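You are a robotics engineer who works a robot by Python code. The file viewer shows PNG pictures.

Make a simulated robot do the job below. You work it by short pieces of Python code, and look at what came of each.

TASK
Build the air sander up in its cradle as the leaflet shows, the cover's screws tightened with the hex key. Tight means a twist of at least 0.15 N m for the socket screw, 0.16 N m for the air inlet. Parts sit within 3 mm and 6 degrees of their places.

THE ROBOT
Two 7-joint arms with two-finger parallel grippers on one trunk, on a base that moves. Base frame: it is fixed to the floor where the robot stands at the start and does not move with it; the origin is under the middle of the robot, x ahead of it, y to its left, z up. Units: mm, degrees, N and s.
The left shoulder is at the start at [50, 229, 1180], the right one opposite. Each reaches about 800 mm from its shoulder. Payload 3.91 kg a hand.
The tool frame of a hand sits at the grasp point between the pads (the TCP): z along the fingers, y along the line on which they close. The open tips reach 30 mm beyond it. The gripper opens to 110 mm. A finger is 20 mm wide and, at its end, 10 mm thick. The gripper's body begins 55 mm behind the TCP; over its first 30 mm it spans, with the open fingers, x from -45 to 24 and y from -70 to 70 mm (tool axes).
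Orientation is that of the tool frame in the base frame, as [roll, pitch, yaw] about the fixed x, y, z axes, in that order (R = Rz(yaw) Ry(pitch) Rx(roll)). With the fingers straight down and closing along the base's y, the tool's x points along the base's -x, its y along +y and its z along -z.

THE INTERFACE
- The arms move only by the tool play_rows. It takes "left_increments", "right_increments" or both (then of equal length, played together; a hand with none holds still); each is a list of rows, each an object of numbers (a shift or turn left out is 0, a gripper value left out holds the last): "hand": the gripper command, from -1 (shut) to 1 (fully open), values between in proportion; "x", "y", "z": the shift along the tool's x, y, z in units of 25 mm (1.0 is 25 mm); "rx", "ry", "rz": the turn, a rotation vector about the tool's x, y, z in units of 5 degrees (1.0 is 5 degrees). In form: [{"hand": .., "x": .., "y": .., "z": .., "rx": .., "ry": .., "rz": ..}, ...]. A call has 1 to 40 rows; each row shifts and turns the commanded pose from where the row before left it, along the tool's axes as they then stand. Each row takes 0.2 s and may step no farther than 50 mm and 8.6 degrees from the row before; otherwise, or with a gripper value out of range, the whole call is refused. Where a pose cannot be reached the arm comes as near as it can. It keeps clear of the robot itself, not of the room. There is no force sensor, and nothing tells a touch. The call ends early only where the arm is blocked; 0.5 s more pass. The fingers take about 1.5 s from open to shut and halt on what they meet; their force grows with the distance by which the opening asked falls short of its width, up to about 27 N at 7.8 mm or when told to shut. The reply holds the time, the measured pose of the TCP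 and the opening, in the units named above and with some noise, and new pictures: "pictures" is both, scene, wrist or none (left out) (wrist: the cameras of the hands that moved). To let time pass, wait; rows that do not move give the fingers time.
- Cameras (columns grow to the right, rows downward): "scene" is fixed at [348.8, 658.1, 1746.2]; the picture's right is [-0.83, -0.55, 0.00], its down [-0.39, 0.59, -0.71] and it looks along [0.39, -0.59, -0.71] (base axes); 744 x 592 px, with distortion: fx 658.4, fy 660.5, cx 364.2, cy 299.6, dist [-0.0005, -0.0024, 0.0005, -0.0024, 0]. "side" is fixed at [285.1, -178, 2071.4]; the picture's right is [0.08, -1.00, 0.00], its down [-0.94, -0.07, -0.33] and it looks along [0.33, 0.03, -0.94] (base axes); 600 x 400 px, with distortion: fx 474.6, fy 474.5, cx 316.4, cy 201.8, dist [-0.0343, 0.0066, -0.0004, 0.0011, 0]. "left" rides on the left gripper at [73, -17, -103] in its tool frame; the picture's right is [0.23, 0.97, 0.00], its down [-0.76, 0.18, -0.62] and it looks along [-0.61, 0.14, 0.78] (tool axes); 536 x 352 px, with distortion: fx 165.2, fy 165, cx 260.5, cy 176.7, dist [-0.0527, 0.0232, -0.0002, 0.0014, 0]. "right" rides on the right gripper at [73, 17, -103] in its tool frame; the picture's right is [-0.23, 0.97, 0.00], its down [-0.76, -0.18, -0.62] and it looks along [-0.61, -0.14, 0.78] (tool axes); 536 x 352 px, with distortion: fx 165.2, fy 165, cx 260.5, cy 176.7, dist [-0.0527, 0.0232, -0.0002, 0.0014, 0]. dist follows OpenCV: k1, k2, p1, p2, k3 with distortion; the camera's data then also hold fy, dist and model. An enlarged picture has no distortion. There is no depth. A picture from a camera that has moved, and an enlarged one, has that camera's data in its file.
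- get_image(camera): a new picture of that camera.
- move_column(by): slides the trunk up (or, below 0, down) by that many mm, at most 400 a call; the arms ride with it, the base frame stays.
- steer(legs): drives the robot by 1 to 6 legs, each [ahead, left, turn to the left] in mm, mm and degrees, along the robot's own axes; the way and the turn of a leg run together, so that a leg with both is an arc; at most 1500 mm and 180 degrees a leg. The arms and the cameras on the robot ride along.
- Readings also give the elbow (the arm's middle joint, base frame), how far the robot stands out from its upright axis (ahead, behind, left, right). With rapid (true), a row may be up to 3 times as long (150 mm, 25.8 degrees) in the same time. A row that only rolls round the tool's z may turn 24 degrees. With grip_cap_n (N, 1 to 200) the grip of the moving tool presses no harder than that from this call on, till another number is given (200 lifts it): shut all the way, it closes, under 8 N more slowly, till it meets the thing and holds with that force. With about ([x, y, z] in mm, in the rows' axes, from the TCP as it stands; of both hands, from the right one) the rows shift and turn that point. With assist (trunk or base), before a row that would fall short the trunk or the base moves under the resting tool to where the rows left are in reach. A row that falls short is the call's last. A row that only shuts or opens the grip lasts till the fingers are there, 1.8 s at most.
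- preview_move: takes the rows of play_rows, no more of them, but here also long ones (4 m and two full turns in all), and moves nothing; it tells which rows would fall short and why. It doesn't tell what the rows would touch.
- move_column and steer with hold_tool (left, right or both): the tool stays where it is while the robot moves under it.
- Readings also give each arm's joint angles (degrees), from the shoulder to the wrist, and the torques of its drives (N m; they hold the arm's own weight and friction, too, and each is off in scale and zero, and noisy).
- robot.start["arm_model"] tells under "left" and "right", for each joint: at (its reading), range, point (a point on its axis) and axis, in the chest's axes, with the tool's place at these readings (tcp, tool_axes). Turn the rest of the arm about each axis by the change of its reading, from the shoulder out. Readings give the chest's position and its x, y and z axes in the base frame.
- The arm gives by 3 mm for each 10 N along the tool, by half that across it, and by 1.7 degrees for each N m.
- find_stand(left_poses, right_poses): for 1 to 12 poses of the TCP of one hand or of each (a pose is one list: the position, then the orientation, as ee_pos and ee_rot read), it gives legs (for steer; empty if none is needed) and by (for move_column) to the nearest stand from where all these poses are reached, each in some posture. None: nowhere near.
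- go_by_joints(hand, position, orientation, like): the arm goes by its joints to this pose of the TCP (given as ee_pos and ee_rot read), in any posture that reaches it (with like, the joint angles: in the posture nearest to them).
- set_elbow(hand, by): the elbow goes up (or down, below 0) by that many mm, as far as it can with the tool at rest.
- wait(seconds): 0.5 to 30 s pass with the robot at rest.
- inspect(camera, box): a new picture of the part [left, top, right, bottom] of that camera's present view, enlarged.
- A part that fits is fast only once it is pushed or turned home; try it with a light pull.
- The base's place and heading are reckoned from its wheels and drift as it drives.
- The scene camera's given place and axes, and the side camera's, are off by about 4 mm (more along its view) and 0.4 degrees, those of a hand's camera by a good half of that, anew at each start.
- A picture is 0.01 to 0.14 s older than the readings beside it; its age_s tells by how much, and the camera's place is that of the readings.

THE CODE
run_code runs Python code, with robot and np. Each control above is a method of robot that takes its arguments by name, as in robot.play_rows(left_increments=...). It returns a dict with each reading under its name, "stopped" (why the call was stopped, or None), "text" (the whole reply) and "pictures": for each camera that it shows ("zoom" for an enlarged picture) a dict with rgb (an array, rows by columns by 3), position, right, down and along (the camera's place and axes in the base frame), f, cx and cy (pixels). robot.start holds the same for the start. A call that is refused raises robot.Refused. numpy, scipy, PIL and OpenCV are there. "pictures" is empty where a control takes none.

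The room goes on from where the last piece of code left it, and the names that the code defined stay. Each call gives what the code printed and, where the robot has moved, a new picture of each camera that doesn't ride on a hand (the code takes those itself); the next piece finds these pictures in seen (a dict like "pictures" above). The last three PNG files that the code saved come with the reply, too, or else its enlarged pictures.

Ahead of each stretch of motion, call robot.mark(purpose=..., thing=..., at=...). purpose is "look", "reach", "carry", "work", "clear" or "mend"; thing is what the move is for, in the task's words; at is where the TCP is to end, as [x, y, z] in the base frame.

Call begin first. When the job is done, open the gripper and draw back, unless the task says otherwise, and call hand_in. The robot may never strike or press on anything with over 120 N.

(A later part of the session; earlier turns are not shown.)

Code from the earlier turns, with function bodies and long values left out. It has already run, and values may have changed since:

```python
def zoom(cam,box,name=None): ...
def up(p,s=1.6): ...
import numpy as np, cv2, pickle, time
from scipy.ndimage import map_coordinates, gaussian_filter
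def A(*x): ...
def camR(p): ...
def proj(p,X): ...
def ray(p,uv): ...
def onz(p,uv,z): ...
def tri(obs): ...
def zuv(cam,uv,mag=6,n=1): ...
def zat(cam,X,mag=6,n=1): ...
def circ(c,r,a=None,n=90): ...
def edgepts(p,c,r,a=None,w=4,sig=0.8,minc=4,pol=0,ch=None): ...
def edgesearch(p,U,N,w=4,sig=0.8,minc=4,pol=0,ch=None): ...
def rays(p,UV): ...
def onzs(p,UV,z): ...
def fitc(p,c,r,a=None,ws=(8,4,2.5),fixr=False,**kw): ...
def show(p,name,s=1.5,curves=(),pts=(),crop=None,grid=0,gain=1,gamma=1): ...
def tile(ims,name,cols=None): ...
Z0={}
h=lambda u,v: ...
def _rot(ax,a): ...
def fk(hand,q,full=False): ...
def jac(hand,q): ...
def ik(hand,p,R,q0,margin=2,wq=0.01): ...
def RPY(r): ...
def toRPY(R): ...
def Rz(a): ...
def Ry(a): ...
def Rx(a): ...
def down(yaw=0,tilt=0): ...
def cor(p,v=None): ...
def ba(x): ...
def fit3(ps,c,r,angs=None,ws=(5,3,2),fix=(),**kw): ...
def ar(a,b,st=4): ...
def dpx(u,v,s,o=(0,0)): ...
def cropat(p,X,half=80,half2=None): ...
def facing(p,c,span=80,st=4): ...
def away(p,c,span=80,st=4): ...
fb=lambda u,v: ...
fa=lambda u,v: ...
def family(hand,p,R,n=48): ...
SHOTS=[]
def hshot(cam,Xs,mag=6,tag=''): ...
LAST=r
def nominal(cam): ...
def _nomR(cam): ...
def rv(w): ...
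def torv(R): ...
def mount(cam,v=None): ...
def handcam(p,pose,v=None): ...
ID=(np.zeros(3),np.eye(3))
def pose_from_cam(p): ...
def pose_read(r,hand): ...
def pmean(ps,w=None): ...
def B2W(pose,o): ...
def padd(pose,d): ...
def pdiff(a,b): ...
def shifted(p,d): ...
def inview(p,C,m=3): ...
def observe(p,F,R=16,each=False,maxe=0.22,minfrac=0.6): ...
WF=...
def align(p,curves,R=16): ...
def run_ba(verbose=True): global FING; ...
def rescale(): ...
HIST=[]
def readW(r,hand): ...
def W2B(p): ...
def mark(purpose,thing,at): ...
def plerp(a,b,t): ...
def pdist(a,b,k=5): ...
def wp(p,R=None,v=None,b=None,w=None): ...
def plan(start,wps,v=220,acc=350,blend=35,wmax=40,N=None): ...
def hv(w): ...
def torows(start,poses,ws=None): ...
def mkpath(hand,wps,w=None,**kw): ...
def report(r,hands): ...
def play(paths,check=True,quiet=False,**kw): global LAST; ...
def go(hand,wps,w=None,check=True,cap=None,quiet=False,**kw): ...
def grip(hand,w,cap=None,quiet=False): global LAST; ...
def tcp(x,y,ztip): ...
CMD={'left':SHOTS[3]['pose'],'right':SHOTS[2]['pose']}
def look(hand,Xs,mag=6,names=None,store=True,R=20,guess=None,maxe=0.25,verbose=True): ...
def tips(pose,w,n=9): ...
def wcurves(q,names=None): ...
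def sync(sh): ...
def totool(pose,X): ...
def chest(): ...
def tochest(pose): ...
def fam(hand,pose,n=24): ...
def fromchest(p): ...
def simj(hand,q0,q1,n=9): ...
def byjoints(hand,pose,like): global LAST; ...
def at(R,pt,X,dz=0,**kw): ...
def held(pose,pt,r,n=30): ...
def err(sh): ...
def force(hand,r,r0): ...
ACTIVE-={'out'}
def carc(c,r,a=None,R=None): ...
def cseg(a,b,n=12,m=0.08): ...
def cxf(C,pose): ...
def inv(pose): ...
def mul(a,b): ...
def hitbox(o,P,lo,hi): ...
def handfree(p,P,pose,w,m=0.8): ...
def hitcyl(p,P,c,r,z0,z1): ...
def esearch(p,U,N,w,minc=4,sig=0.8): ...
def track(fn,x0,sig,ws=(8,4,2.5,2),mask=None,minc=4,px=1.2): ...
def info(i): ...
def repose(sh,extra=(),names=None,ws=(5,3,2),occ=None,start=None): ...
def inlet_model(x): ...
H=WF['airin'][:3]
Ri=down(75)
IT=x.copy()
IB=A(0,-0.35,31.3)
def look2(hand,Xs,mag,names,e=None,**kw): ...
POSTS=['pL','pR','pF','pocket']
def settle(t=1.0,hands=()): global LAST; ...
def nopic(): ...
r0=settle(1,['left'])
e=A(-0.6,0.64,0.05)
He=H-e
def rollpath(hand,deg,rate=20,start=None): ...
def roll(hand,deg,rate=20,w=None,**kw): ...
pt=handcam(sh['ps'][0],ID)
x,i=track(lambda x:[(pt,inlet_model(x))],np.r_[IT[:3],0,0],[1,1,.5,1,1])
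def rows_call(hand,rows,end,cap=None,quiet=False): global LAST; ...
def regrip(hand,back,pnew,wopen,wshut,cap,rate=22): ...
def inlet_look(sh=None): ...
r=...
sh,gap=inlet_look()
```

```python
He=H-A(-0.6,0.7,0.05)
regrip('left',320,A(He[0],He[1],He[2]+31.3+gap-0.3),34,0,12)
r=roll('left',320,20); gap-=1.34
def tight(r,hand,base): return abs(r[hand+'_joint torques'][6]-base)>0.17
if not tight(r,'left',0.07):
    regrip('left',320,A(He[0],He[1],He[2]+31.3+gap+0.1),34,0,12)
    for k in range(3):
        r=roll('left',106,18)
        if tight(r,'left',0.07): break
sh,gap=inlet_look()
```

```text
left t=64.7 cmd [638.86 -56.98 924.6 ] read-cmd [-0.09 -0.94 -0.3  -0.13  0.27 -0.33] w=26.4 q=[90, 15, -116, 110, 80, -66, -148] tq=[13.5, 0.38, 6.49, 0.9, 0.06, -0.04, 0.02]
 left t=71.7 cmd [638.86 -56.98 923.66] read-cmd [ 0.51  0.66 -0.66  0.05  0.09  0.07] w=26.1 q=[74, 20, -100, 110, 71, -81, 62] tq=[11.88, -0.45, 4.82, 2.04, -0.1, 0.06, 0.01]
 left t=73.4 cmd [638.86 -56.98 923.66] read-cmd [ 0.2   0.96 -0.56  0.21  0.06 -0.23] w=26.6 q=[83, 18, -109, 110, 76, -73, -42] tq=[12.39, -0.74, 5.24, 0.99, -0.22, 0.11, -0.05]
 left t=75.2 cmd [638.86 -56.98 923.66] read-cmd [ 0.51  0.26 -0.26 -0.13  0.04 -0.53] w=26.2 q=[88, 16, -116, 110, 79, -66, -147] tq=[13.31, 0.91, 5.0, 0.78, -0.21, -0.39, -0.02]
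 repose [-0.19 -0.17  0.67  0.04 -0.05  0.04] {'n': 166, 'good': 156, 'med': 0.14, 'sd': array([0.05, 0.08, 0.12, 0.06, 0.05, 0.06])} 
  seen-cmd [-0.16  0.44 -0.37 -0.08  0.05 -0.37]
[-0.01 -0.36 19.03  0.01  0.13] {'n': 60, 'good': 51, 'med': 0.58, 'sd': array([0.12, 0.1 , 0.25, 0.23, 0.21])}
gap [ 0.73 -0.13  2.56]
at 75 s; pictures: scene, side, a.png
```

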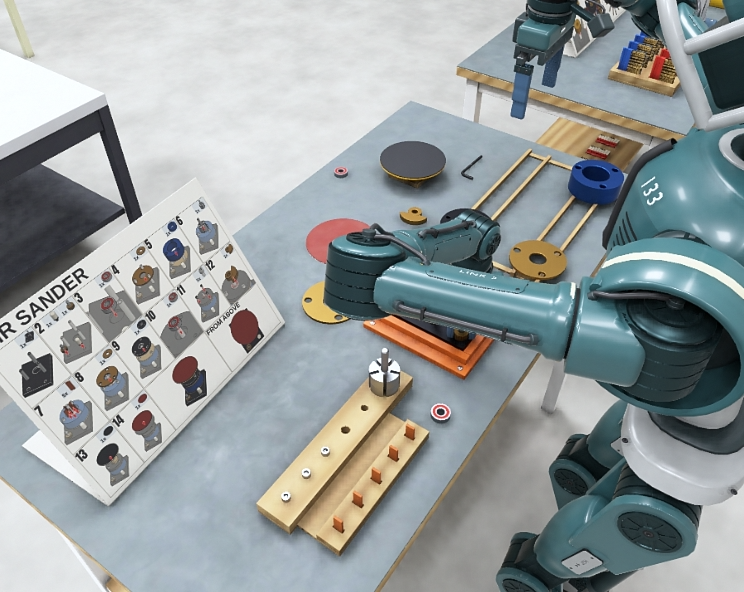

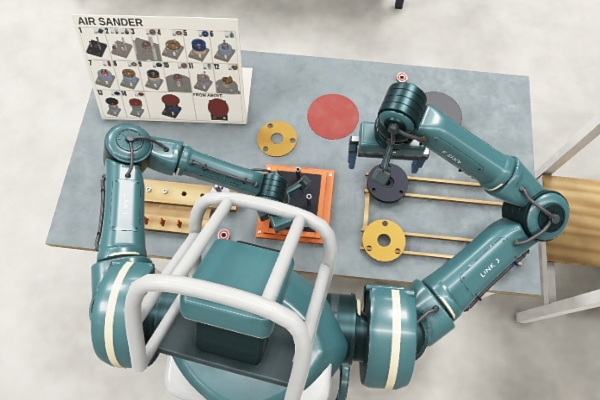

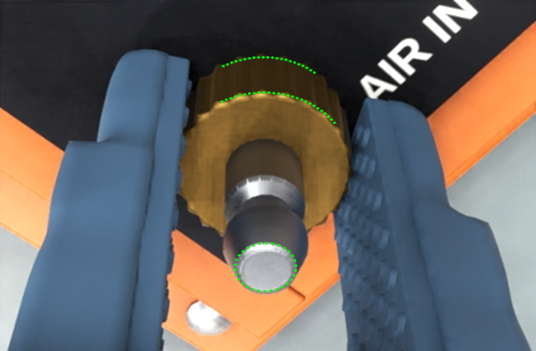

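```python
def inlet_h(sh):
    q=sh['q'][0]; fc=facing(q,H,40,3)
    f=lambda x:[(q,np.vstack([carc(A(H[0]+x[1],H[1]+x[2],H[2]+x[0]+10.9),13,fc),carc(A(H[0]+x[1],H[1]+x[2],H[2]+x[0]+34.1),3.95)]))]
    g=(sh['pose'][0]+sh['pose'][1]@IB-H)[2]
    x,i=track(f,[g,0,0],[3,.15,.15],ws=(10,5,3,2)); return x,info(i),f(x)[0][1]
ims=[]
for s_ in SHOTS[-4:]:
    x,i,C=inlet_h(s_); print(x,i); ims.append(show(s_['q'][0],None,2,curves=[C[:,:3],circ(H,13.2,n=60)],crop=[150,10,400,330],gamma=.6))
tile(ims[1:],'a.png')
for k in range(5): print(settle(0.5)['left_joint torques'])
```

```text
[ 7.18 -0.18 -0.01] {'n': 50, 'good': 30, 'med': 0.84, 'sd': array([0.23, 0.06, 0.13])}
[5.89 0.12 0.05] {'n': 43, 'good': 32, 'med': 0.58, 'sd': array([0.2 , 0.09, 0.11])}
[3.56 0.08 0.03] {'n': 47, 'good': 38, 'med': 0.57, 'sd': array([0.2 , 0.09, 0.1 ])}
[1.79 0.1  0.04] {'n': 42, 'good': 27, 'med': 0.76, 'sd': array([0.22, 0.1 , 0.1 ])}
[12.89, 0.47, 4.85, 0.52, -0.25, -0.51, 0.02]
[13.23, 0.37, 4.78, 0.46, -0.23, -0.54, 0.05]
[13.01, 0.56, 5.02, 0.52, -0.25, -0.51, 0.07]
[13.11, 0.53, 4.85, 0.46, -0.23, -0.52, 0.04]
[13.08, 0.46, 4.88, 0.51, -0.22, -0.51, 0.06]
at 78 s; pictures: scene, side, a.png
```

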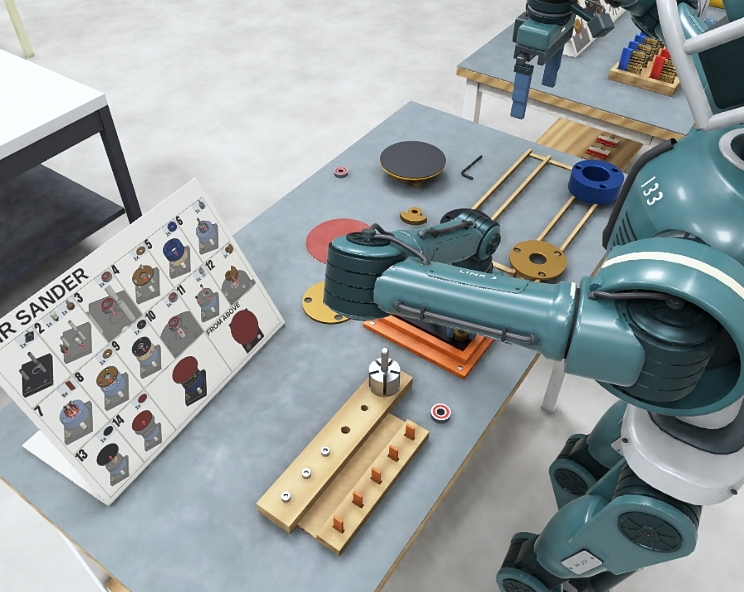

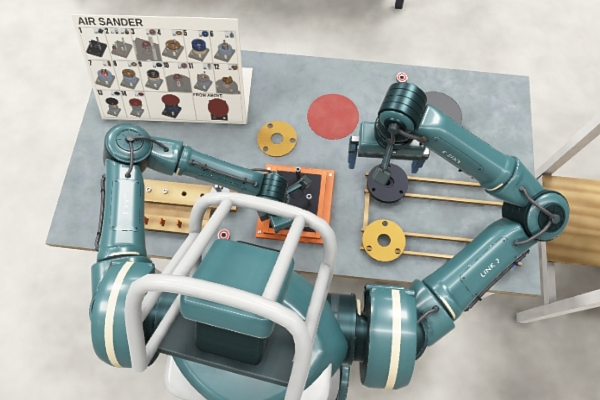

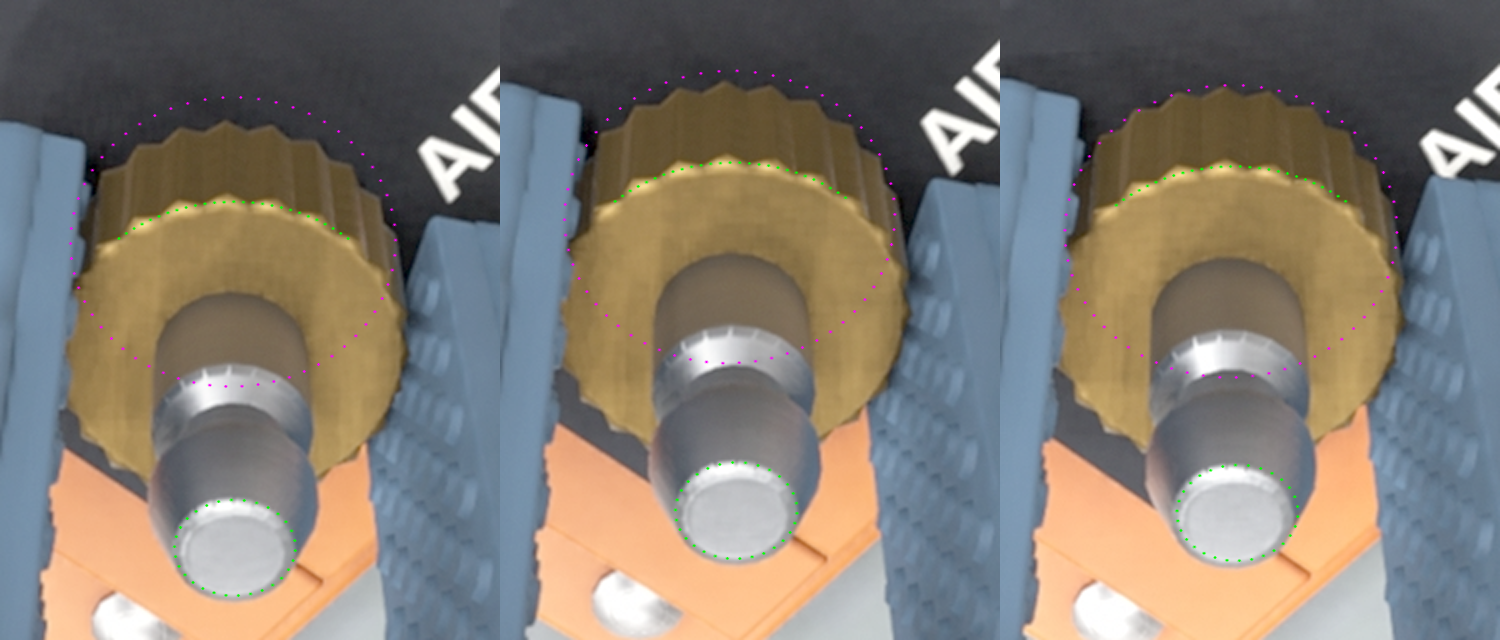

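```python
def knurl_phase(p,pose):
    q=handcam(p,pose); a=facing(q,H,45,0.5); best=[]
    U=proj(q,circ(H+A(0,0,7),13.2,a)); g=gaussian_filter(q['rgb'].astype(float).mean(2),1); s=map_coordinates(g,[U[:,1],U[:,0]],order=1); s=s-gaussian_filter(s,20)
    z=(s*np.hanning(len(s))*np.exp(-24j*np.radians(a))).sum(); return round(np.degrees(-np.angle(z))/24,2),round(abs(z)/len(s),2)
p0=SHOTS[-1]['pose']; c0=CMD['left']; print(knurl_phase(SHOTS[-1]['ps'][0],p0))
r=grip('left',0,cap=200)
for k in range(3):
    r=roll('left',5,5)
    pose=mul(mul(p0,inv(c0)),CMD['left']); pose=(p0[0],pose[1])
    p=zuv('left',proj(handcam(SHOTS[-1]['base'],pose),H+A(0,0,15))[0]); print(knurl_phase(p,pose))
    if r['left_joint torques'][6]<-0.16: break
nopic()
```

```text
(np.float64(0.48), np.float64(0.26))
 left t=78.2 cmd [638.86 -56.98 923.66] read-cmd [ 0.51  0.26 -0.26 -0.18  0.13 -0.63] w=25.5 q=[88, 16, -116, 110, 79, -66, -147] tq=[13.09, 0.35, 5.03, 0.46, -0.32, -0.39, 0.21]
 left t=78.8 cmd [638.86 -56.98 923.66] read-cmd [-0.59 -0.64  0.14 -0.21  0.24  0.07] w=25.5 q=[88, 16, -116, 110, 79, -66, -151] tq=[13.07, 0.27, 4.39, 0.28, -0.37, -0.31, -0.21]
(np.float64(-1.23), np.float64(0.17))
at 79 s; pictures: scene, side, a.png
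```

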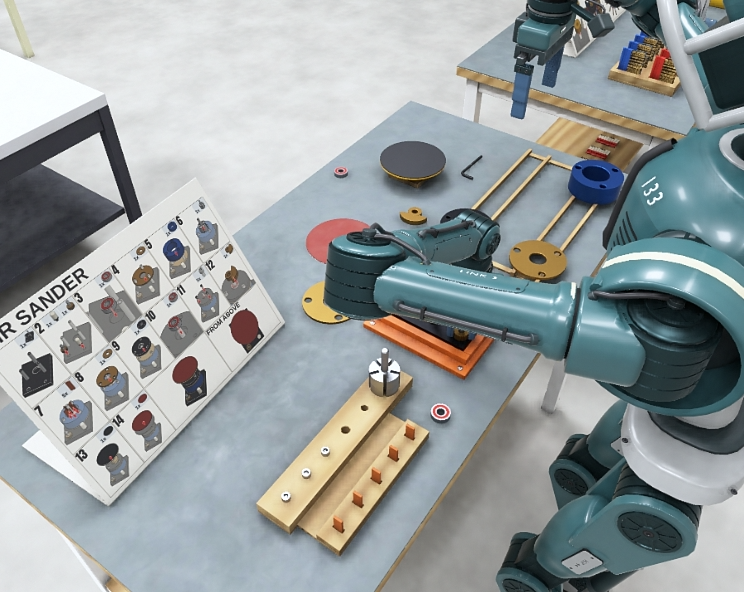

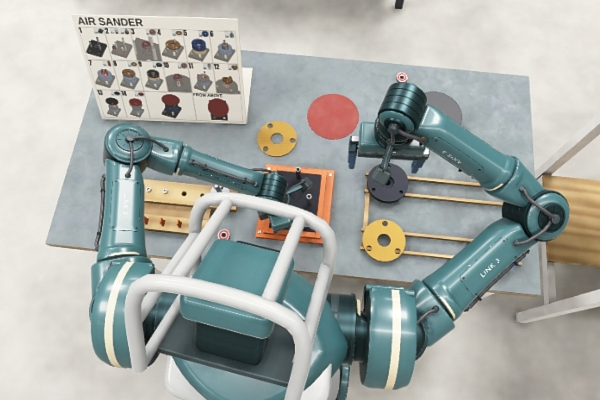

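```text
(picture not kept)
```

```python
r=roll('left',4,5)
pose=mul(mul(p0,inv(c0)),CMD['left']); pose=(p0[0],Rz(0.6)@pose[1])
p=zuv('left',proj(handcam(SHOTS[-1]['base'],pose),H+A(0,0,15))[0]); print(knurl_phase(p,pose))
print(settle(0.5)['left_joint torques']); nopic()
```

```text
left t=79.2 cmd [638.86 -56.98 923.66] read-cmd [-0.69 -0.94  0.14 -0.13  0.06  0.57] w=25.5 q=[89, 15, -116, 110, 79, -66, -155] tq=[13.13, -0.06, 4.15, 0.53, -0.57, -0.42, -0.27]
(np.float64(-4.53), np.float64(0.05))
[12.38, 0.89, 3.92, 0.65, -0.31, -0.66, -0.24]
at 80 s; pictures: scene, side, a.png
```

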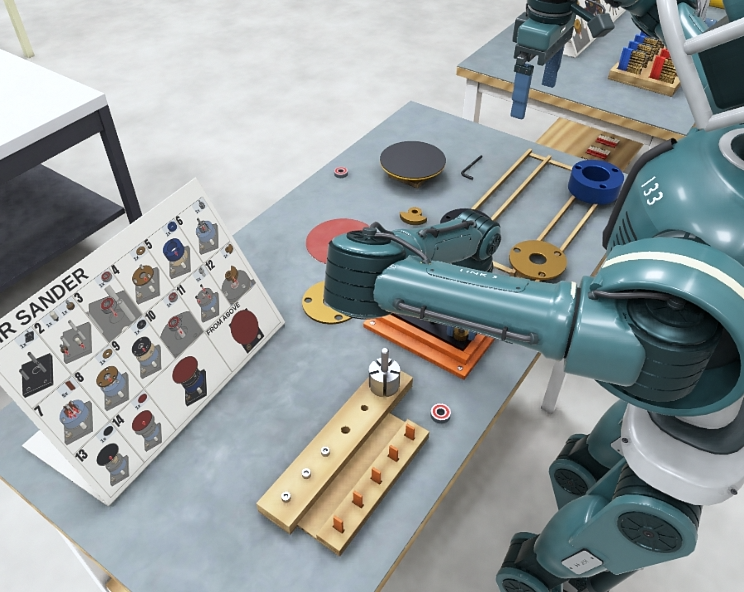

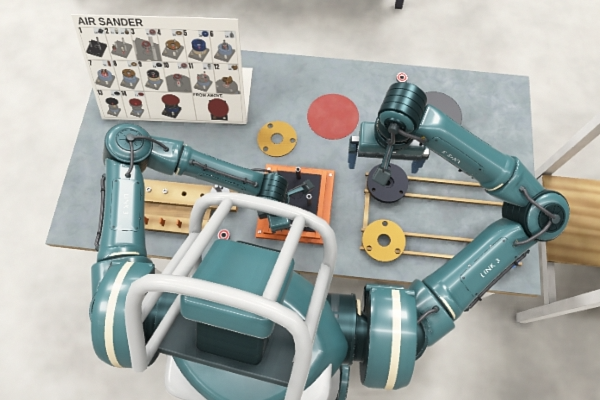

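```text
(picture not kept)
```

```python
run_ba()
s_=SHOTS[-6]; q=handcam(s_['ps'][3],s_['pose']); P=WF['pocket'][:3]
cs=[circ(P,17.29,n=60),circ(P-A(0,0,1),16.3,n=60),circ(P-A(0,0,5),16.3,n=60)]
i1=show(q,None,3,curves=cs,crop=cropat(q,P,110),gamma=.5)
q=cor(Z0['cover'][1]); P=WF['coveri'][:3]; cs=[circ(P,17.2,n=40),circ(P-A(0,0,1),16.3,n=40),circ(P-A(0,0,8),16.3,n=40),circ(P-A(0,0,8),8.5,n=30)]
i2=show(q,None,6,curves=cs,crop=cropat(q,P,55),gamma=.5)
q=cor(Z0['cover'][0]); i3=show(q,None,5,curves=cs,crop=cropat(q,P,60),gamma=.5)
tile([i1,i2,i3],'a.png')
for k in ('bear1','plate2','plate1','cover','cyl','pF','pL','pR'): print(k,WF[k])
```

```text
n 599 med 0.14 big 3
scene [-2.04  3.38  2.43 -0.25 -0.48  0.14] +- [1.68 1.13 1.14 0.05 0.08 0.08]
side [-0.28  4.4   0.87  0.04  0.12 -0.02] +- [1.42 1.4  0.86 0.06 0.06 0.1 ]
left [ 2.02 -3.   -1.96 -0.05  0.1   0.22] +- [0.23 0.15 0.49 0.07 0.05 0.04]
right [ 2.08  2.36 -3.12 -0.09  0.07 -0.08] +- [0.26 0.24 0.5  0.07 0.07 0.05]
stand 1 [2.89 2.83 0.29] [0.72 0.84 0.1 ]
shot 12 left [-0.08 -0.66 -0.65 -0.02  0.    0.  ]
shot 13 left [ 0.11  0.67  0.08  0.01 -0.01 -0.02]
shot 14 left [ 0.02  0.08  0.04  0.   -0.01  0.01]
shot 15 left [ 0.49 -0.7  -0.2  -0.02 -0.02  0.02]
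shot 16 left [-0.08  0.27 -0.24 -0.    0.02  0.07]
shot 17 left [ 0.81 -0.85  0.13 -0.02  0.   -0.03]
shot 18 left [-0.44  0.45  0.24 -0.01  0.02 -0.01]
shot 19 left [ 0.   -0.15 -0.56  0.02 -0.01  0.02]
fing [ 9.72 30.07  1.02] pocket [719.06 -94.52 891.28  17.29] [0.74 0.86 0.53]
bear1 [595.97  87.1  869.38  15.85]
plate2 [889.97 -22.58 864.26  55.95]
plate1 [ 612.4  -331.44  876.3    55.93]
cover [ 772.14 -336.01  885.99   56.01]
cyl [ 603.89 -620.97  911.08   55.95]
pF [764.2  -95.77 946.86   4.32]
pL [694.47 -56.9  946.91   4.33]
pR [ 692.39 -130.63  946.79    4.34]
at 80 s; pictures: a.png
```

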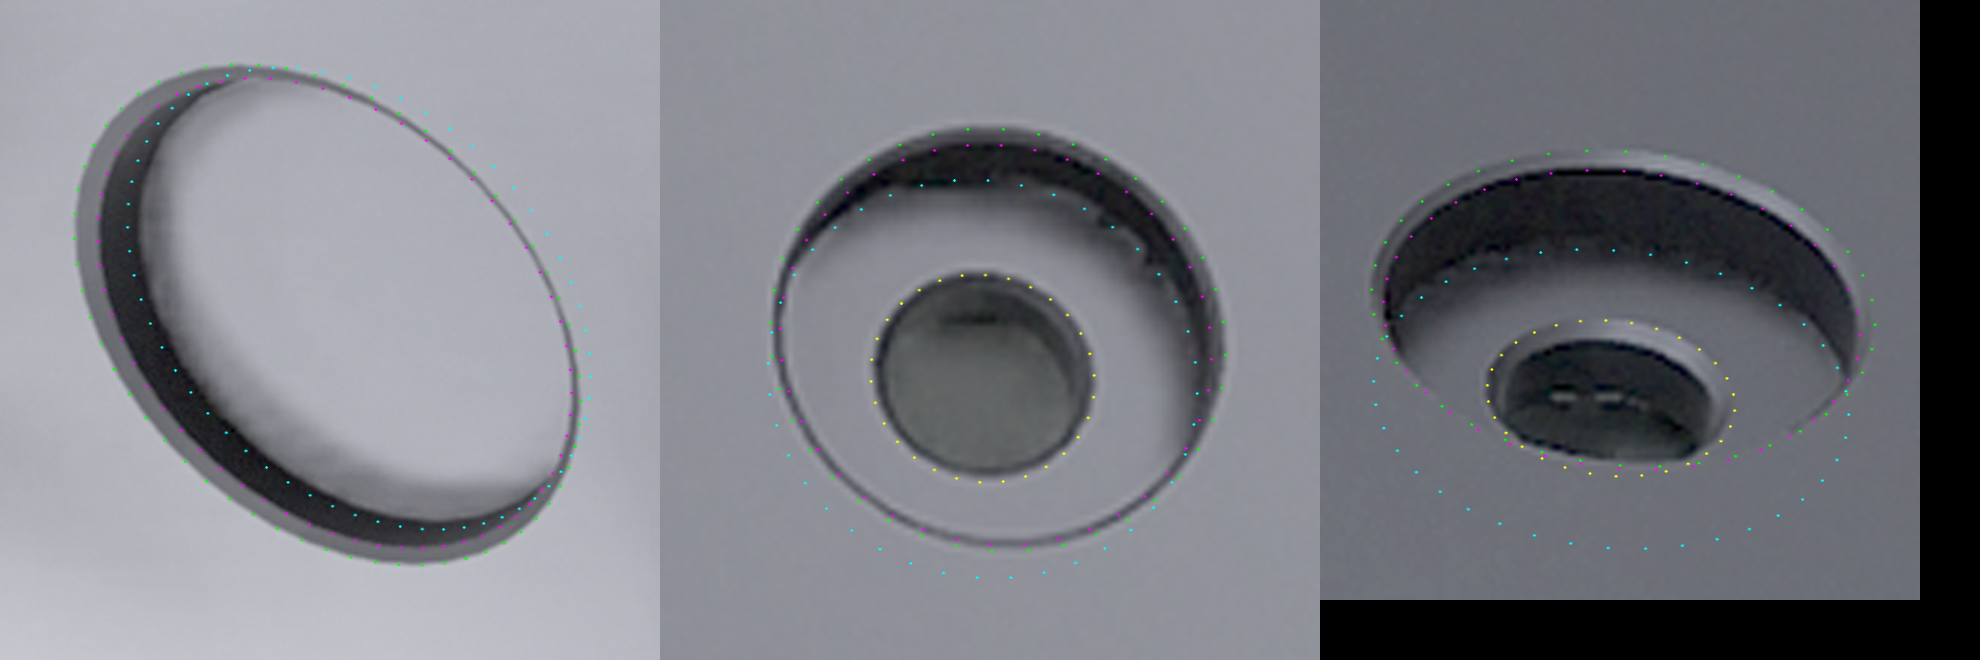

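```python
ACTIVE-={'airin'}
B1=WF['bear1'][:3].copy(); Rb=down(-180)
mark('clear','air inlet',CMD['left'][0]+A(0,0,60))
grip('left',44,quiet=True)
mark('reach','bearing',tcp(B1[0],B1[1],B1[2]-3.2))
p,R=CMD['left']
go('left',[wp(p+A(0,0,65),R,v=120,b=30),wp(tcp(B1[0],B1[1],945),Rb,b=35),wp(tcp(B1[0],B1[1],B1[2]+16),Rb,v=120,b=5),wp(tcp(B1[0],B1[1],B1[2]+6),Rb,v=20)],quiet=True)
settle(0.5,['left'])
WF['bear1b']=np.r_[B1,6.5]
sh=look2('left',[B1,WF['rotor'][:3],A(612,160,900),WF['pL'][:3]],[6,3,4,4],['bear1','rotor','pL'])
tile([show(q,None,1.2,curves=[wcurves(q),tips(sh['pose'],LAST['left_width']+2)]) for q in sh['q'][:3]],'a.png')
```

```text
left t=84.8 cmd [595.97  87.1  905.38] read-cmd [-0.56  0.98  0.42 -0.2   0.1  -0.51] w=43.5 q=[87, 45, -123, 129, 65, -65, -90] tq=[9.58, 0.35, 3.61, 2.34, 0.05, -0.03, 0.07]
 repose [ 0.35 -0.19 -0.05 -0.    0.   -0.  ] {'n': 43, 'good': 43, 'med': 0.16, 'sd': array([0.05, 0.19, 0.41, 0.1 , 0.1 , 0.1 ])} 
  seen-cmd [-0.51  1.24  0.3  -0.17  0.02 -0.48]
at 85 s; pictures: scene, side, a.png
```

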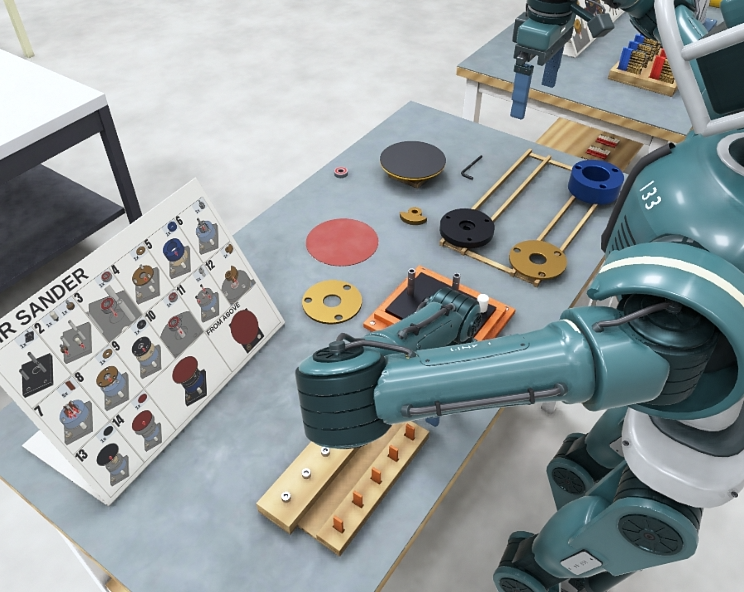

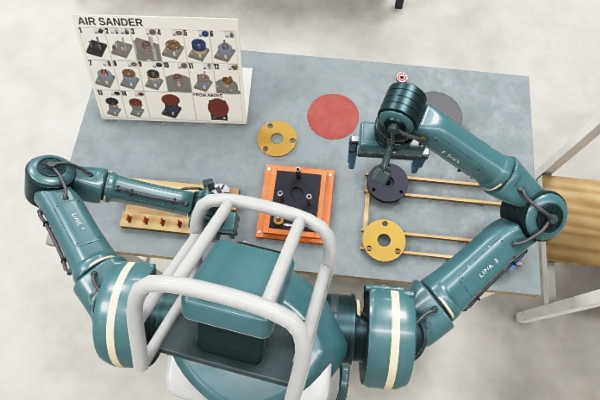

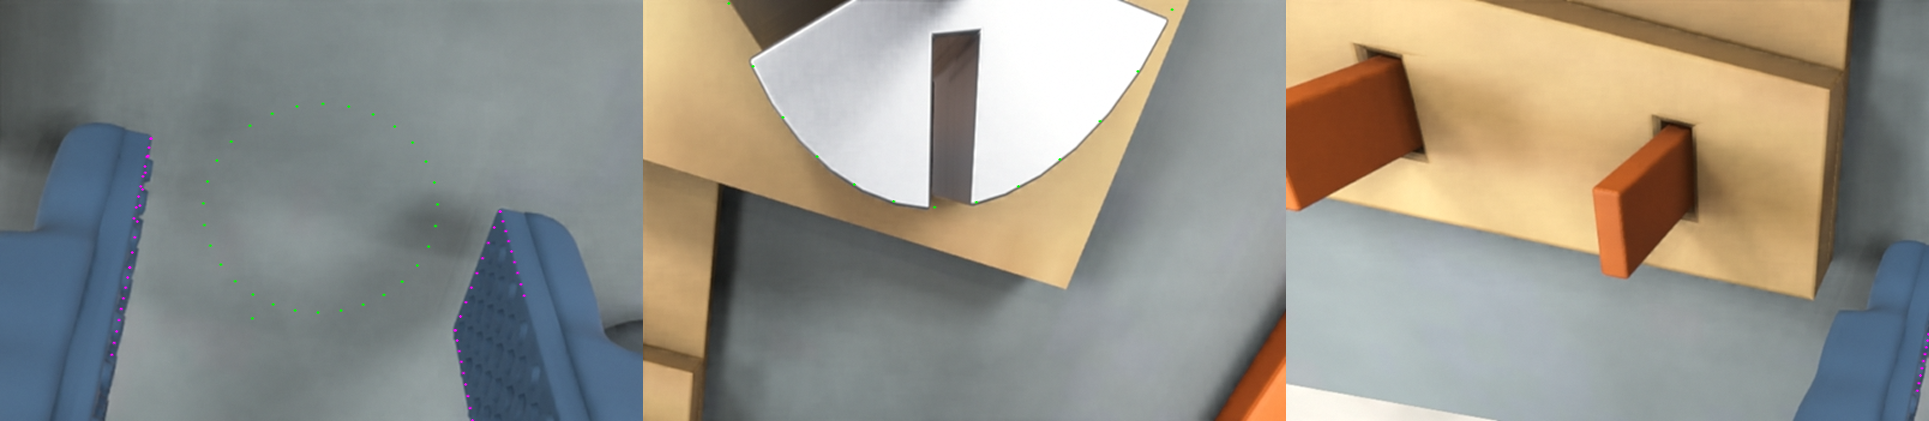

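```python
p=handcam(zuv('left',proj(handcam(sh['base'],sh['pose']),B1)[0],2),sh['pose'])
i1=show(p,None,1.8,curves=[wcurves(p)])
i2=show(cor(zat('side',B1,4)),None,1.5,curves=[circ(B1,16)]); i3=show(cor(zat('scene',B1,4)),None,1.0,curves=[circ(B1,16)])
tile([i1,i2,i3],'a.png',2)
```

```text
at 85 s; pictures: a.png
```

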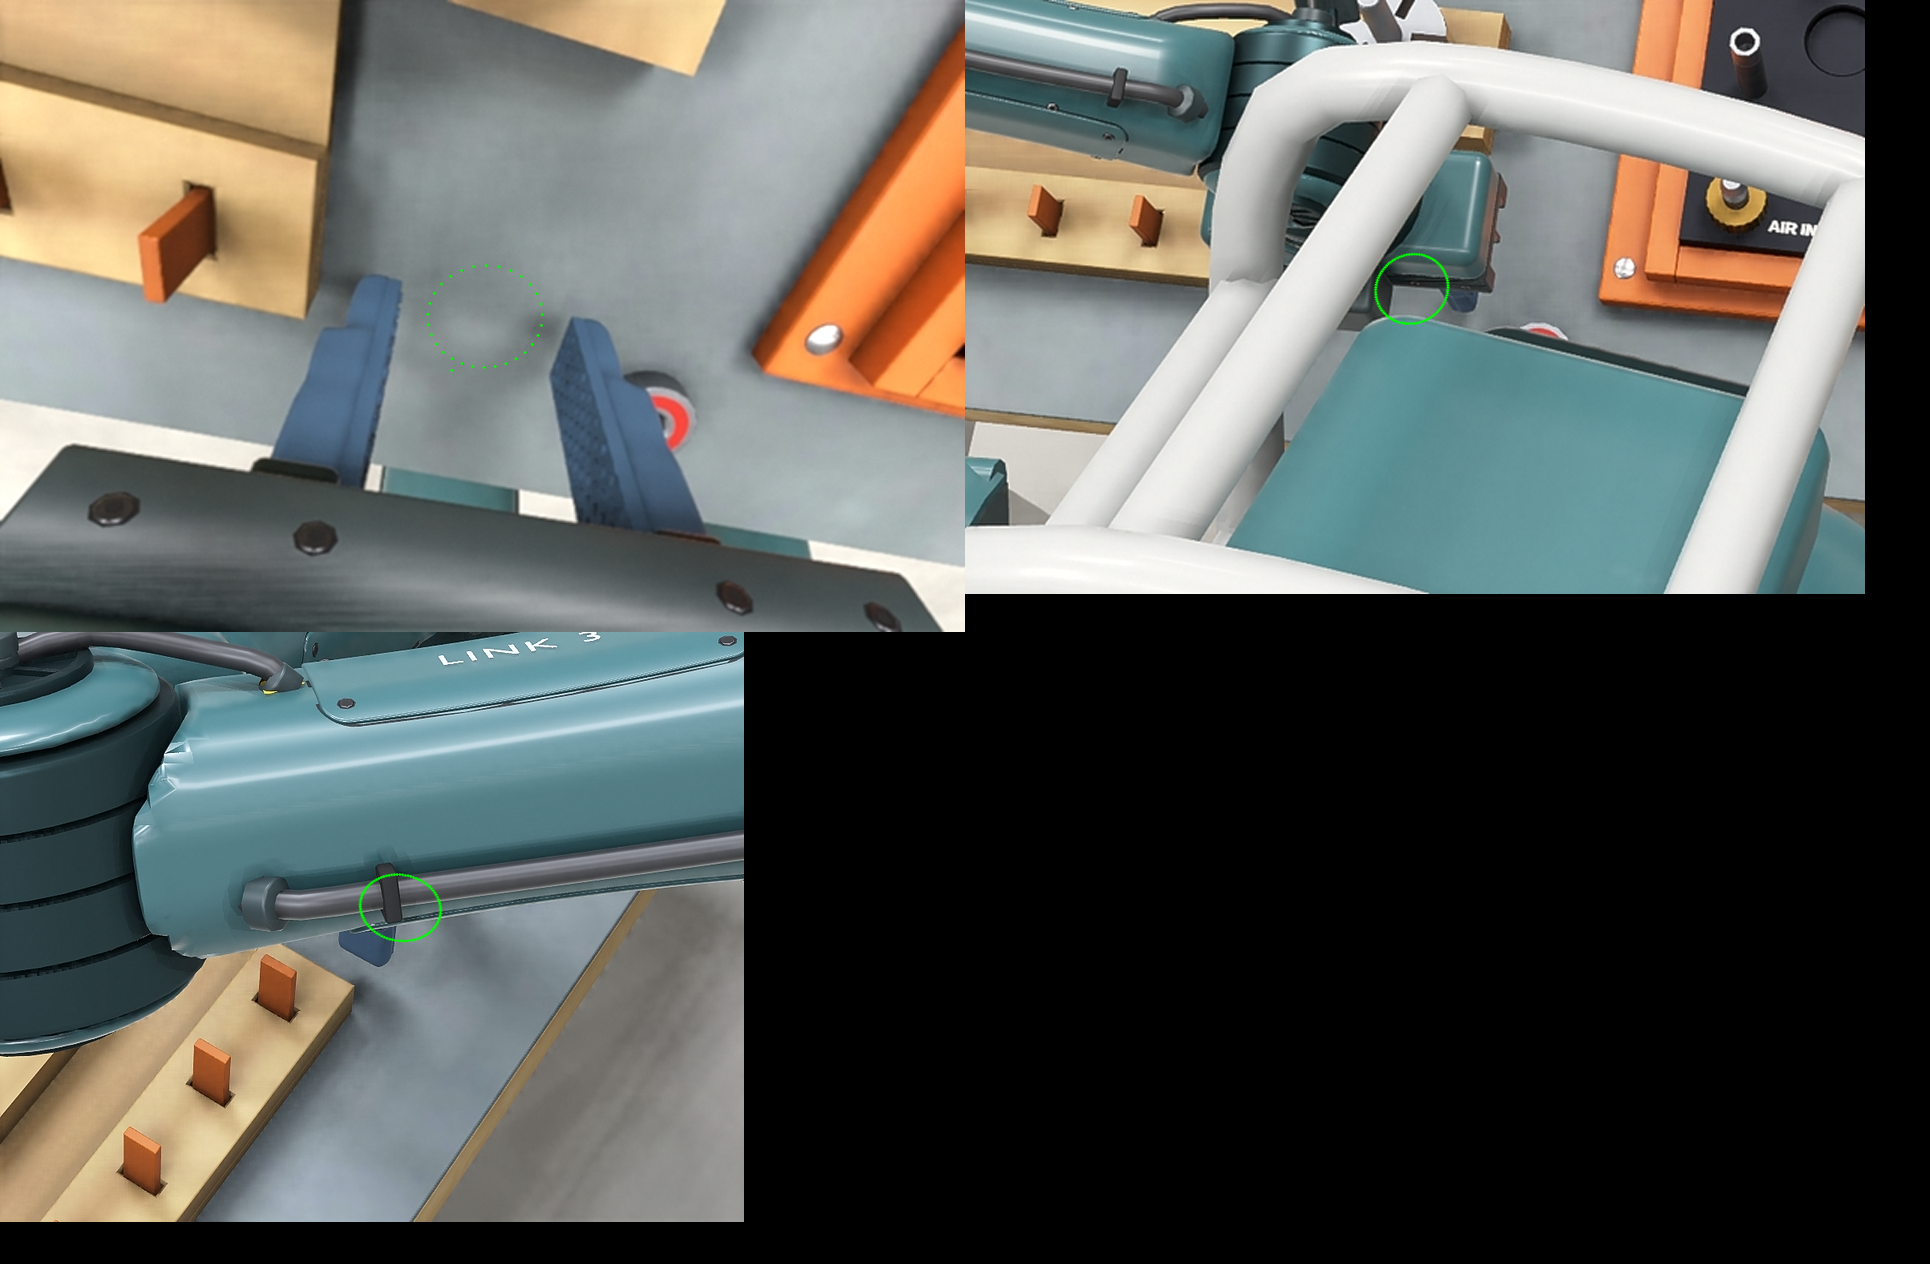

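```python
st=[h for h in HIST if h[0]=='left'][-3][1]; print(st[0])
p,R=st
ps,_=plan(st,[wp(p+A(0,0,65),R,v=120,b=30),wp(tcp(B1[0],B1[1],945),Rb,b=35),wp(tcp(B1[0],B1[1],B1[2]+16),Rb,v=120,b=5),wp(tcp(B1[0],B1[1],B1[2]+6),Rb,v=20)])
for x in ps: print(x[0],toRPY(x[1]))
for h in HIST[-3:]: print(h[2]['text'])
```

```text
[638.86 -56.98 923.66]
[638.86 -56.98 930.2 ] [180.   0. -72.]
[638.86 -56.98 949.4 ] [180.   0. -72.]
[638.55 -55.95 973.93] [180.     0.   -71.48]
[635.18 -44.62 987.49] [180.     0.   -65.83]
[630.59 -29.19 986.03] [180.     0.   -58.11]
[625.99 -13.75 984.56] [180.    0.  -50.4]
[621.39   1.7  983.1 ] [180.     0.   -42.68]
[616.79  17.14 981.63] [180.     0.   -34.96]
[612.2   32.59 980.17] [180.     0.   -27.24]
[607.6   48.03 978.7 ] [180.     0.   -19.52]
[603.    63.48 977.24] [180.     0.   -11.81]
[598.44  78.82 975.2 ] [180.     0.    -4.14]
[596.05  86.85 953.38] [180.     0.    -0.13]
[595.97  87.1  929.8 ] [180.   0.   0.]
[595.97  87.1  914.17] [180.   0.   0.]
[595.97  87.1  908.66] [180.   0.   0.]
[595.97  87.1  905.38] [180.   0.   0.]
time: 80.5
left_ee_pos: [637.9, -59.3, 923.2]
left_ee_rot: [179.9, -0.1, -72.7]
left_width: 43.5
left_joint angles: [88.6, 15.7, -115.9, 109.9, 79.1, -65.6, -155.6]
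left_joint torques: [11.57, -0.95, 4.64, 0.95, 0.06, -0.03, 0.06]
left_elbow: [651.0, 216.2, 1236.6]
right_ee_pos: [661.0, -283.8, 1253.6]
right_ee_rot: [-179.9, 0.0, 179.8]
right_width: 109.9
right_joint angles: [102.8, 49.2, -68.2, 113.9, -67.9, 114.5, -108.9]
right_joint torques: [12.01, -2.91, 4.1, -2.42, 0.11, 0.29, -0.12]
right_elbow: [553.2, -531.7, 1309.4]
left joints allow a turn about the tool's z of: [10.0, -350.0]
trunk travel left (down, up): [-476.0, 27.0]
robot x, y, heading: [293.5, -81.1, -0.2]
stands out: [409.0, 295.0, 358.0, 520.0]
chest position: [296.9, -78.8, 1255.5]
chest axes: [[1.0, -0.003, 0.0], [0.003, 1.0, 0.0], [0.0, 0.0, 1.0]]
time: 84.3
left_ee_pos: [593.3, 85.7, 905.7]
left_ee_rot: [179.8, 0.1, -0.8]
left_width: 43.5
left_joint angles: [87.4, 44.8, -122.9, 129.3, 64.9, -65.0, -90.0]
left_joint torques: [9.1, 0.28, 3.35, 2.24, 0.01, 0.08, 0.02]
left_elbow: [579.1, 353.5, 1231.8]
right_ee_pos: [661.0, -283.8, 1253.7]
right_ee_rot: [-179.9, 0.0, 179.8]
right_width: 109.9
right_joint angles: [103.3, 48.9, -67.8, 113.2, -67.4, 115.2, -108.8]
right_joint torques: [12.47, -2.89, 3.88, -2.59, 0.11, 0.27, -0.1]
right_elbow: [556.1, -531.6, 1309.0]
left joints allow a turn about the tool's z of: [90.0, -300.0]
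trunk travel left (down, up): [-470.0, 33.0]
robot x, y, heading: [293.5, -81.2, -0.2]
stands out: [409.0, 295.0, 506.0, 518.0]
chest position: [296.8, -79.8, 1250.6]
chest axes: [[1.0, -0.003, 0.0], [0.003, 1.0, 0.0], [0.0, 0.0, 1.0]]
time: 84.8
left_ee_pos: [593.4, 85.8, 905.8]
left_ee_rot: [179.8, 0.1, -0.8]
left_width: 43.5
left_joint angles: [87.4, 44.9, -122.9, 129.3, 64.9, -65.0, -90.0]
left_joint torques: [9.58, 0.35, 3.61, 2.34, 0.05, -0.03, 0.07]
left_elbow: [579.1, 353.5, 1231.8]
right_ee_pos: [661.0, -283.8, 1253.7]
right_ee_rot: [-179.9, 0.0, 179.8]
right_width: 109.9
right_joint angles: [103.3, 48.9, -67.8, 113.2, -67.4, 115.2, -108.8]
right_joint torques: [12.14, -2.95, 3.91, -2.57, 0.12, 0.32, -0.13]
right_elbow: [556.1, -531.6, 1309.0]
trunk travel left (down, up): [-470.0, 33.0]
robot x, y, heading: [293.5, -81.2, -0.2]
stands out: [409.0, 295.0, 506.0, 518.0]
chest position: [296.8, -79.9, 1250.6]
chest axes: [[1.0, -0.003, 0.0], [0.003, 1.0, 0.0], [0.0, 0.0, 1.0]]
at 85 s; pictures: none, as the robot has not moved
```

```python
ACTIVE-={'bear1'}
pw=handcam(zuv('left',proj(handcam(sh['base'],sh['pose']),A(566,30,869))[0],6),sh['pose'])
c=onz(p if False else pw,proj(pw,A(566,30,B1[2]))[0],B1[2])
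def bear_model(c): return np.vstack([carc(c,15.85),carc(c,12.9),carc(c,8.9)])
q0=cor(Z0['bear1'][1]); print([fitc(q0,B1,r_,ws=(2,2))[1:3] for r_ in (15.85,13,9)])
X=onz(handcam(zuv('left',proj(handcam(sh['base'],sh['pose']),B1)[0],2),sh['pose']),dpx(652,425,1.8),B1[2]); print(X)
x,i=track(lambda x:[(pw,bear_model(A(x[0],x[1],B1[2])))],X[:2],[5,5],ws=(14,8,4,2),mask=lambda p,C:handfree(p,C,sh['pose'],43.5)); print(x,info(i))
show(pw,'a.png',1.2,curves=[bear_model(A(x[0],x[1],B1[2]))[:,:3]]); B1n=A(x[0],x[1],B1[2])
```

```text
[(np.float64(15.817862591604412), np.float64(0.11297108613759338)), (np.float64(13.387558385892422), np.float64(0.029512472494704057)), (np.float64(9.02818064411782), np.float64(0.02045807730474376))]
[570.33  26.21 869.38]
[568.66  27.63] {'n': 32, 'good': 24, 'med': 0.66, 'sd': array([0.1 , 0.11])}
at 85 s; pictures: a.png
```

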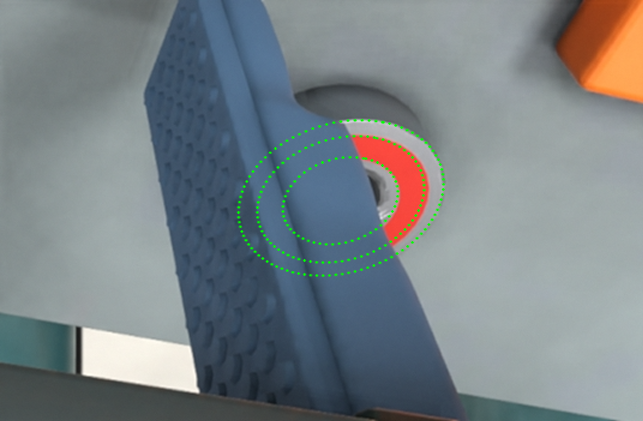

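```python
def bear_model(c): return np.vstack([carc(c,13.39),carc(c,9.03)])
mark('mend','bearing',tcp(B1n[0],B1n[1],B1n[2]-3.2))
go('left',[wp(CMD['left'][0]+A(0,0,24),Rb,b=15),wp(tcp(B1n[0],B1n[1],B1n[2]+30),Rb,b=12),wp(tcp(B1n[0],B1n[1],B1n[2]+14),Rb,v=25)],v=70,acc=150,quiet=True)
settle(0.5,['left'])
sh=look('left',[B1n,WF['airin'][:3],A(612,160,900),A(620,-10,875)],mag=[6,4,3,4],names=[],store=False)
q=sh['q'][0]; x,i=track(lambda x:[(q,bear_model(x))],B1n,[3,3,1],ws=(16,8,4,2)); print(x,info(i),'tool',totool(sh['pose'],x),'pose-cmd',err(sh))
tile([show(q,None,1.2,curves=[bear_model(x)[:,:3],tips(sh['pose'],LAST['left_width']+2)]) for q in sh['q'][:2]],'a.png')
```

```text
left t=87.7 cmd [568.66  27.63 913.38] read-cmd [ 1.16  0.03 -0.38 -0.2   0.   -0.51] w=43.5 q=[84, 33, -119, 131, 64, -70, -77] tq=[9.93, -0.02, 3.56, 2.52, 0.03, -0.03, 0.07]
 look left no features 
  seen-read [0. 0. 0. 0. 0. 0.] seen-cmd [ 0.37  0.92 -0.16 -0.21 -0.01 -0.46]
[569.31  27.57 869.79] {'n': 136, 'good': 136, 'med': 0.19, 'sd': array([0.12, 0.04, 0.24])} tool [ 0.28  0.82 43.43] pose-cmd [ 0.37  0.92 -0.16 -0.21 -0.01 -0.46]
at 88 s; pictures: scene, side, a.png
```

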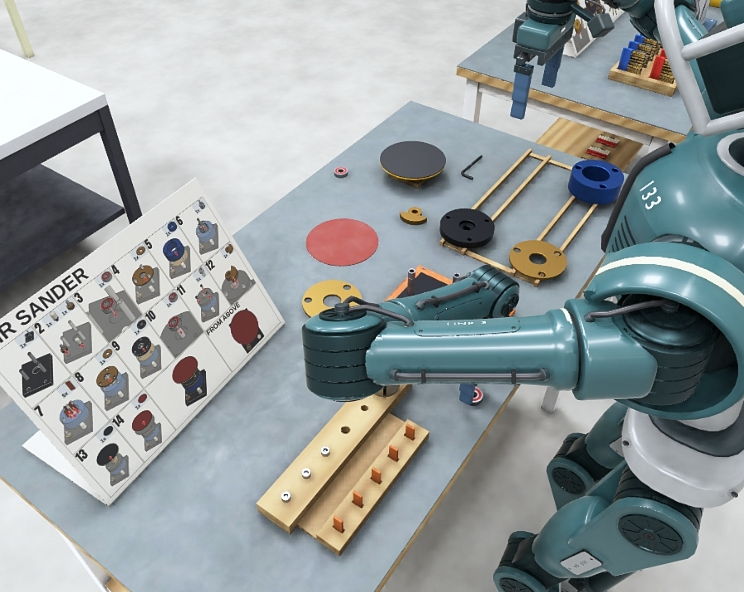

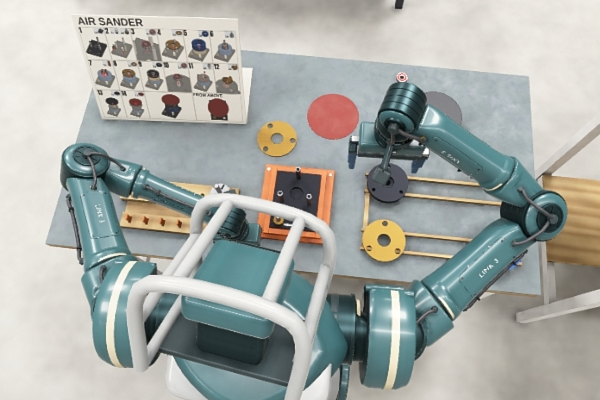

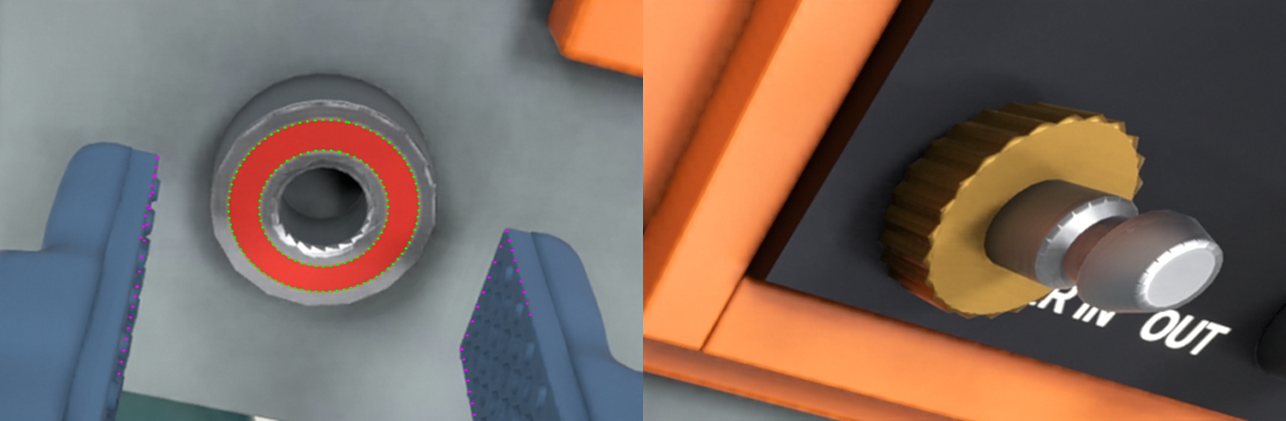

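```python
def rebase(hand,d):
    """shift my record of the commanded pose by a seen, lasting error"""
    CMD[hand]=padd(CMD[hand],np.array(d,float))
def toolmove(hand,d,**kw):
    p,R=CMD[hand]; return go(hand,[wp(p+R@np.array(d,float),R)],**kw)
rebase('left',[0,0.8,0,-0.19,0.02,-0.48])
p,R=CMD['left']; tgt=p+R@A(0.28,0.82,43.5-26.7)
go('left',[wp(tgt+A(0,0,8),Rb,b=3),wp(tgt,Rb)],v=25,w=38,quiet=True)
r=grip('left',0,cap=200)
pt=handcam(zuv('left',proj(handcam(sh['base'],ID),A(0,0,28))[0]),ID)
def bear_t(x): return cxf(bear_model(A(0,0,0)),(x[:3],rv([x[3],x[4],0])))
x,i=track(lambda x:[(pt,bear_t(x))],[0,0,26.7,0,0],[2,2,1,2,2],ws=(10,5,2)); print(x,info(i)); BT=x
show(pt,'a.png',1.2,curves=[bear_t(x)[:,:3],tips(ID,LAST['left_width']+2)]);
```

```text
left t=89.8 cmd [568.92  27.55 896.58] read-cmd [ 0.49  0.3  -0.48  0.1   0.3   0.49] w=29.4 q=[82, 32, -120, 129, 62, -69, -76] tq=[9.52, -0.79, 3.56, 2.38, 0.05, -0.01, 0.06]
[-0.03 -0.22 26.67 -0.22  0.39] {'n': 136, 'good': 136, 'med': 0.2, 'sd': array([0.18, 0.05, 0.32, 0.41, 0.4 ])}
at 90 s; pictures: scene, side, a.png
```

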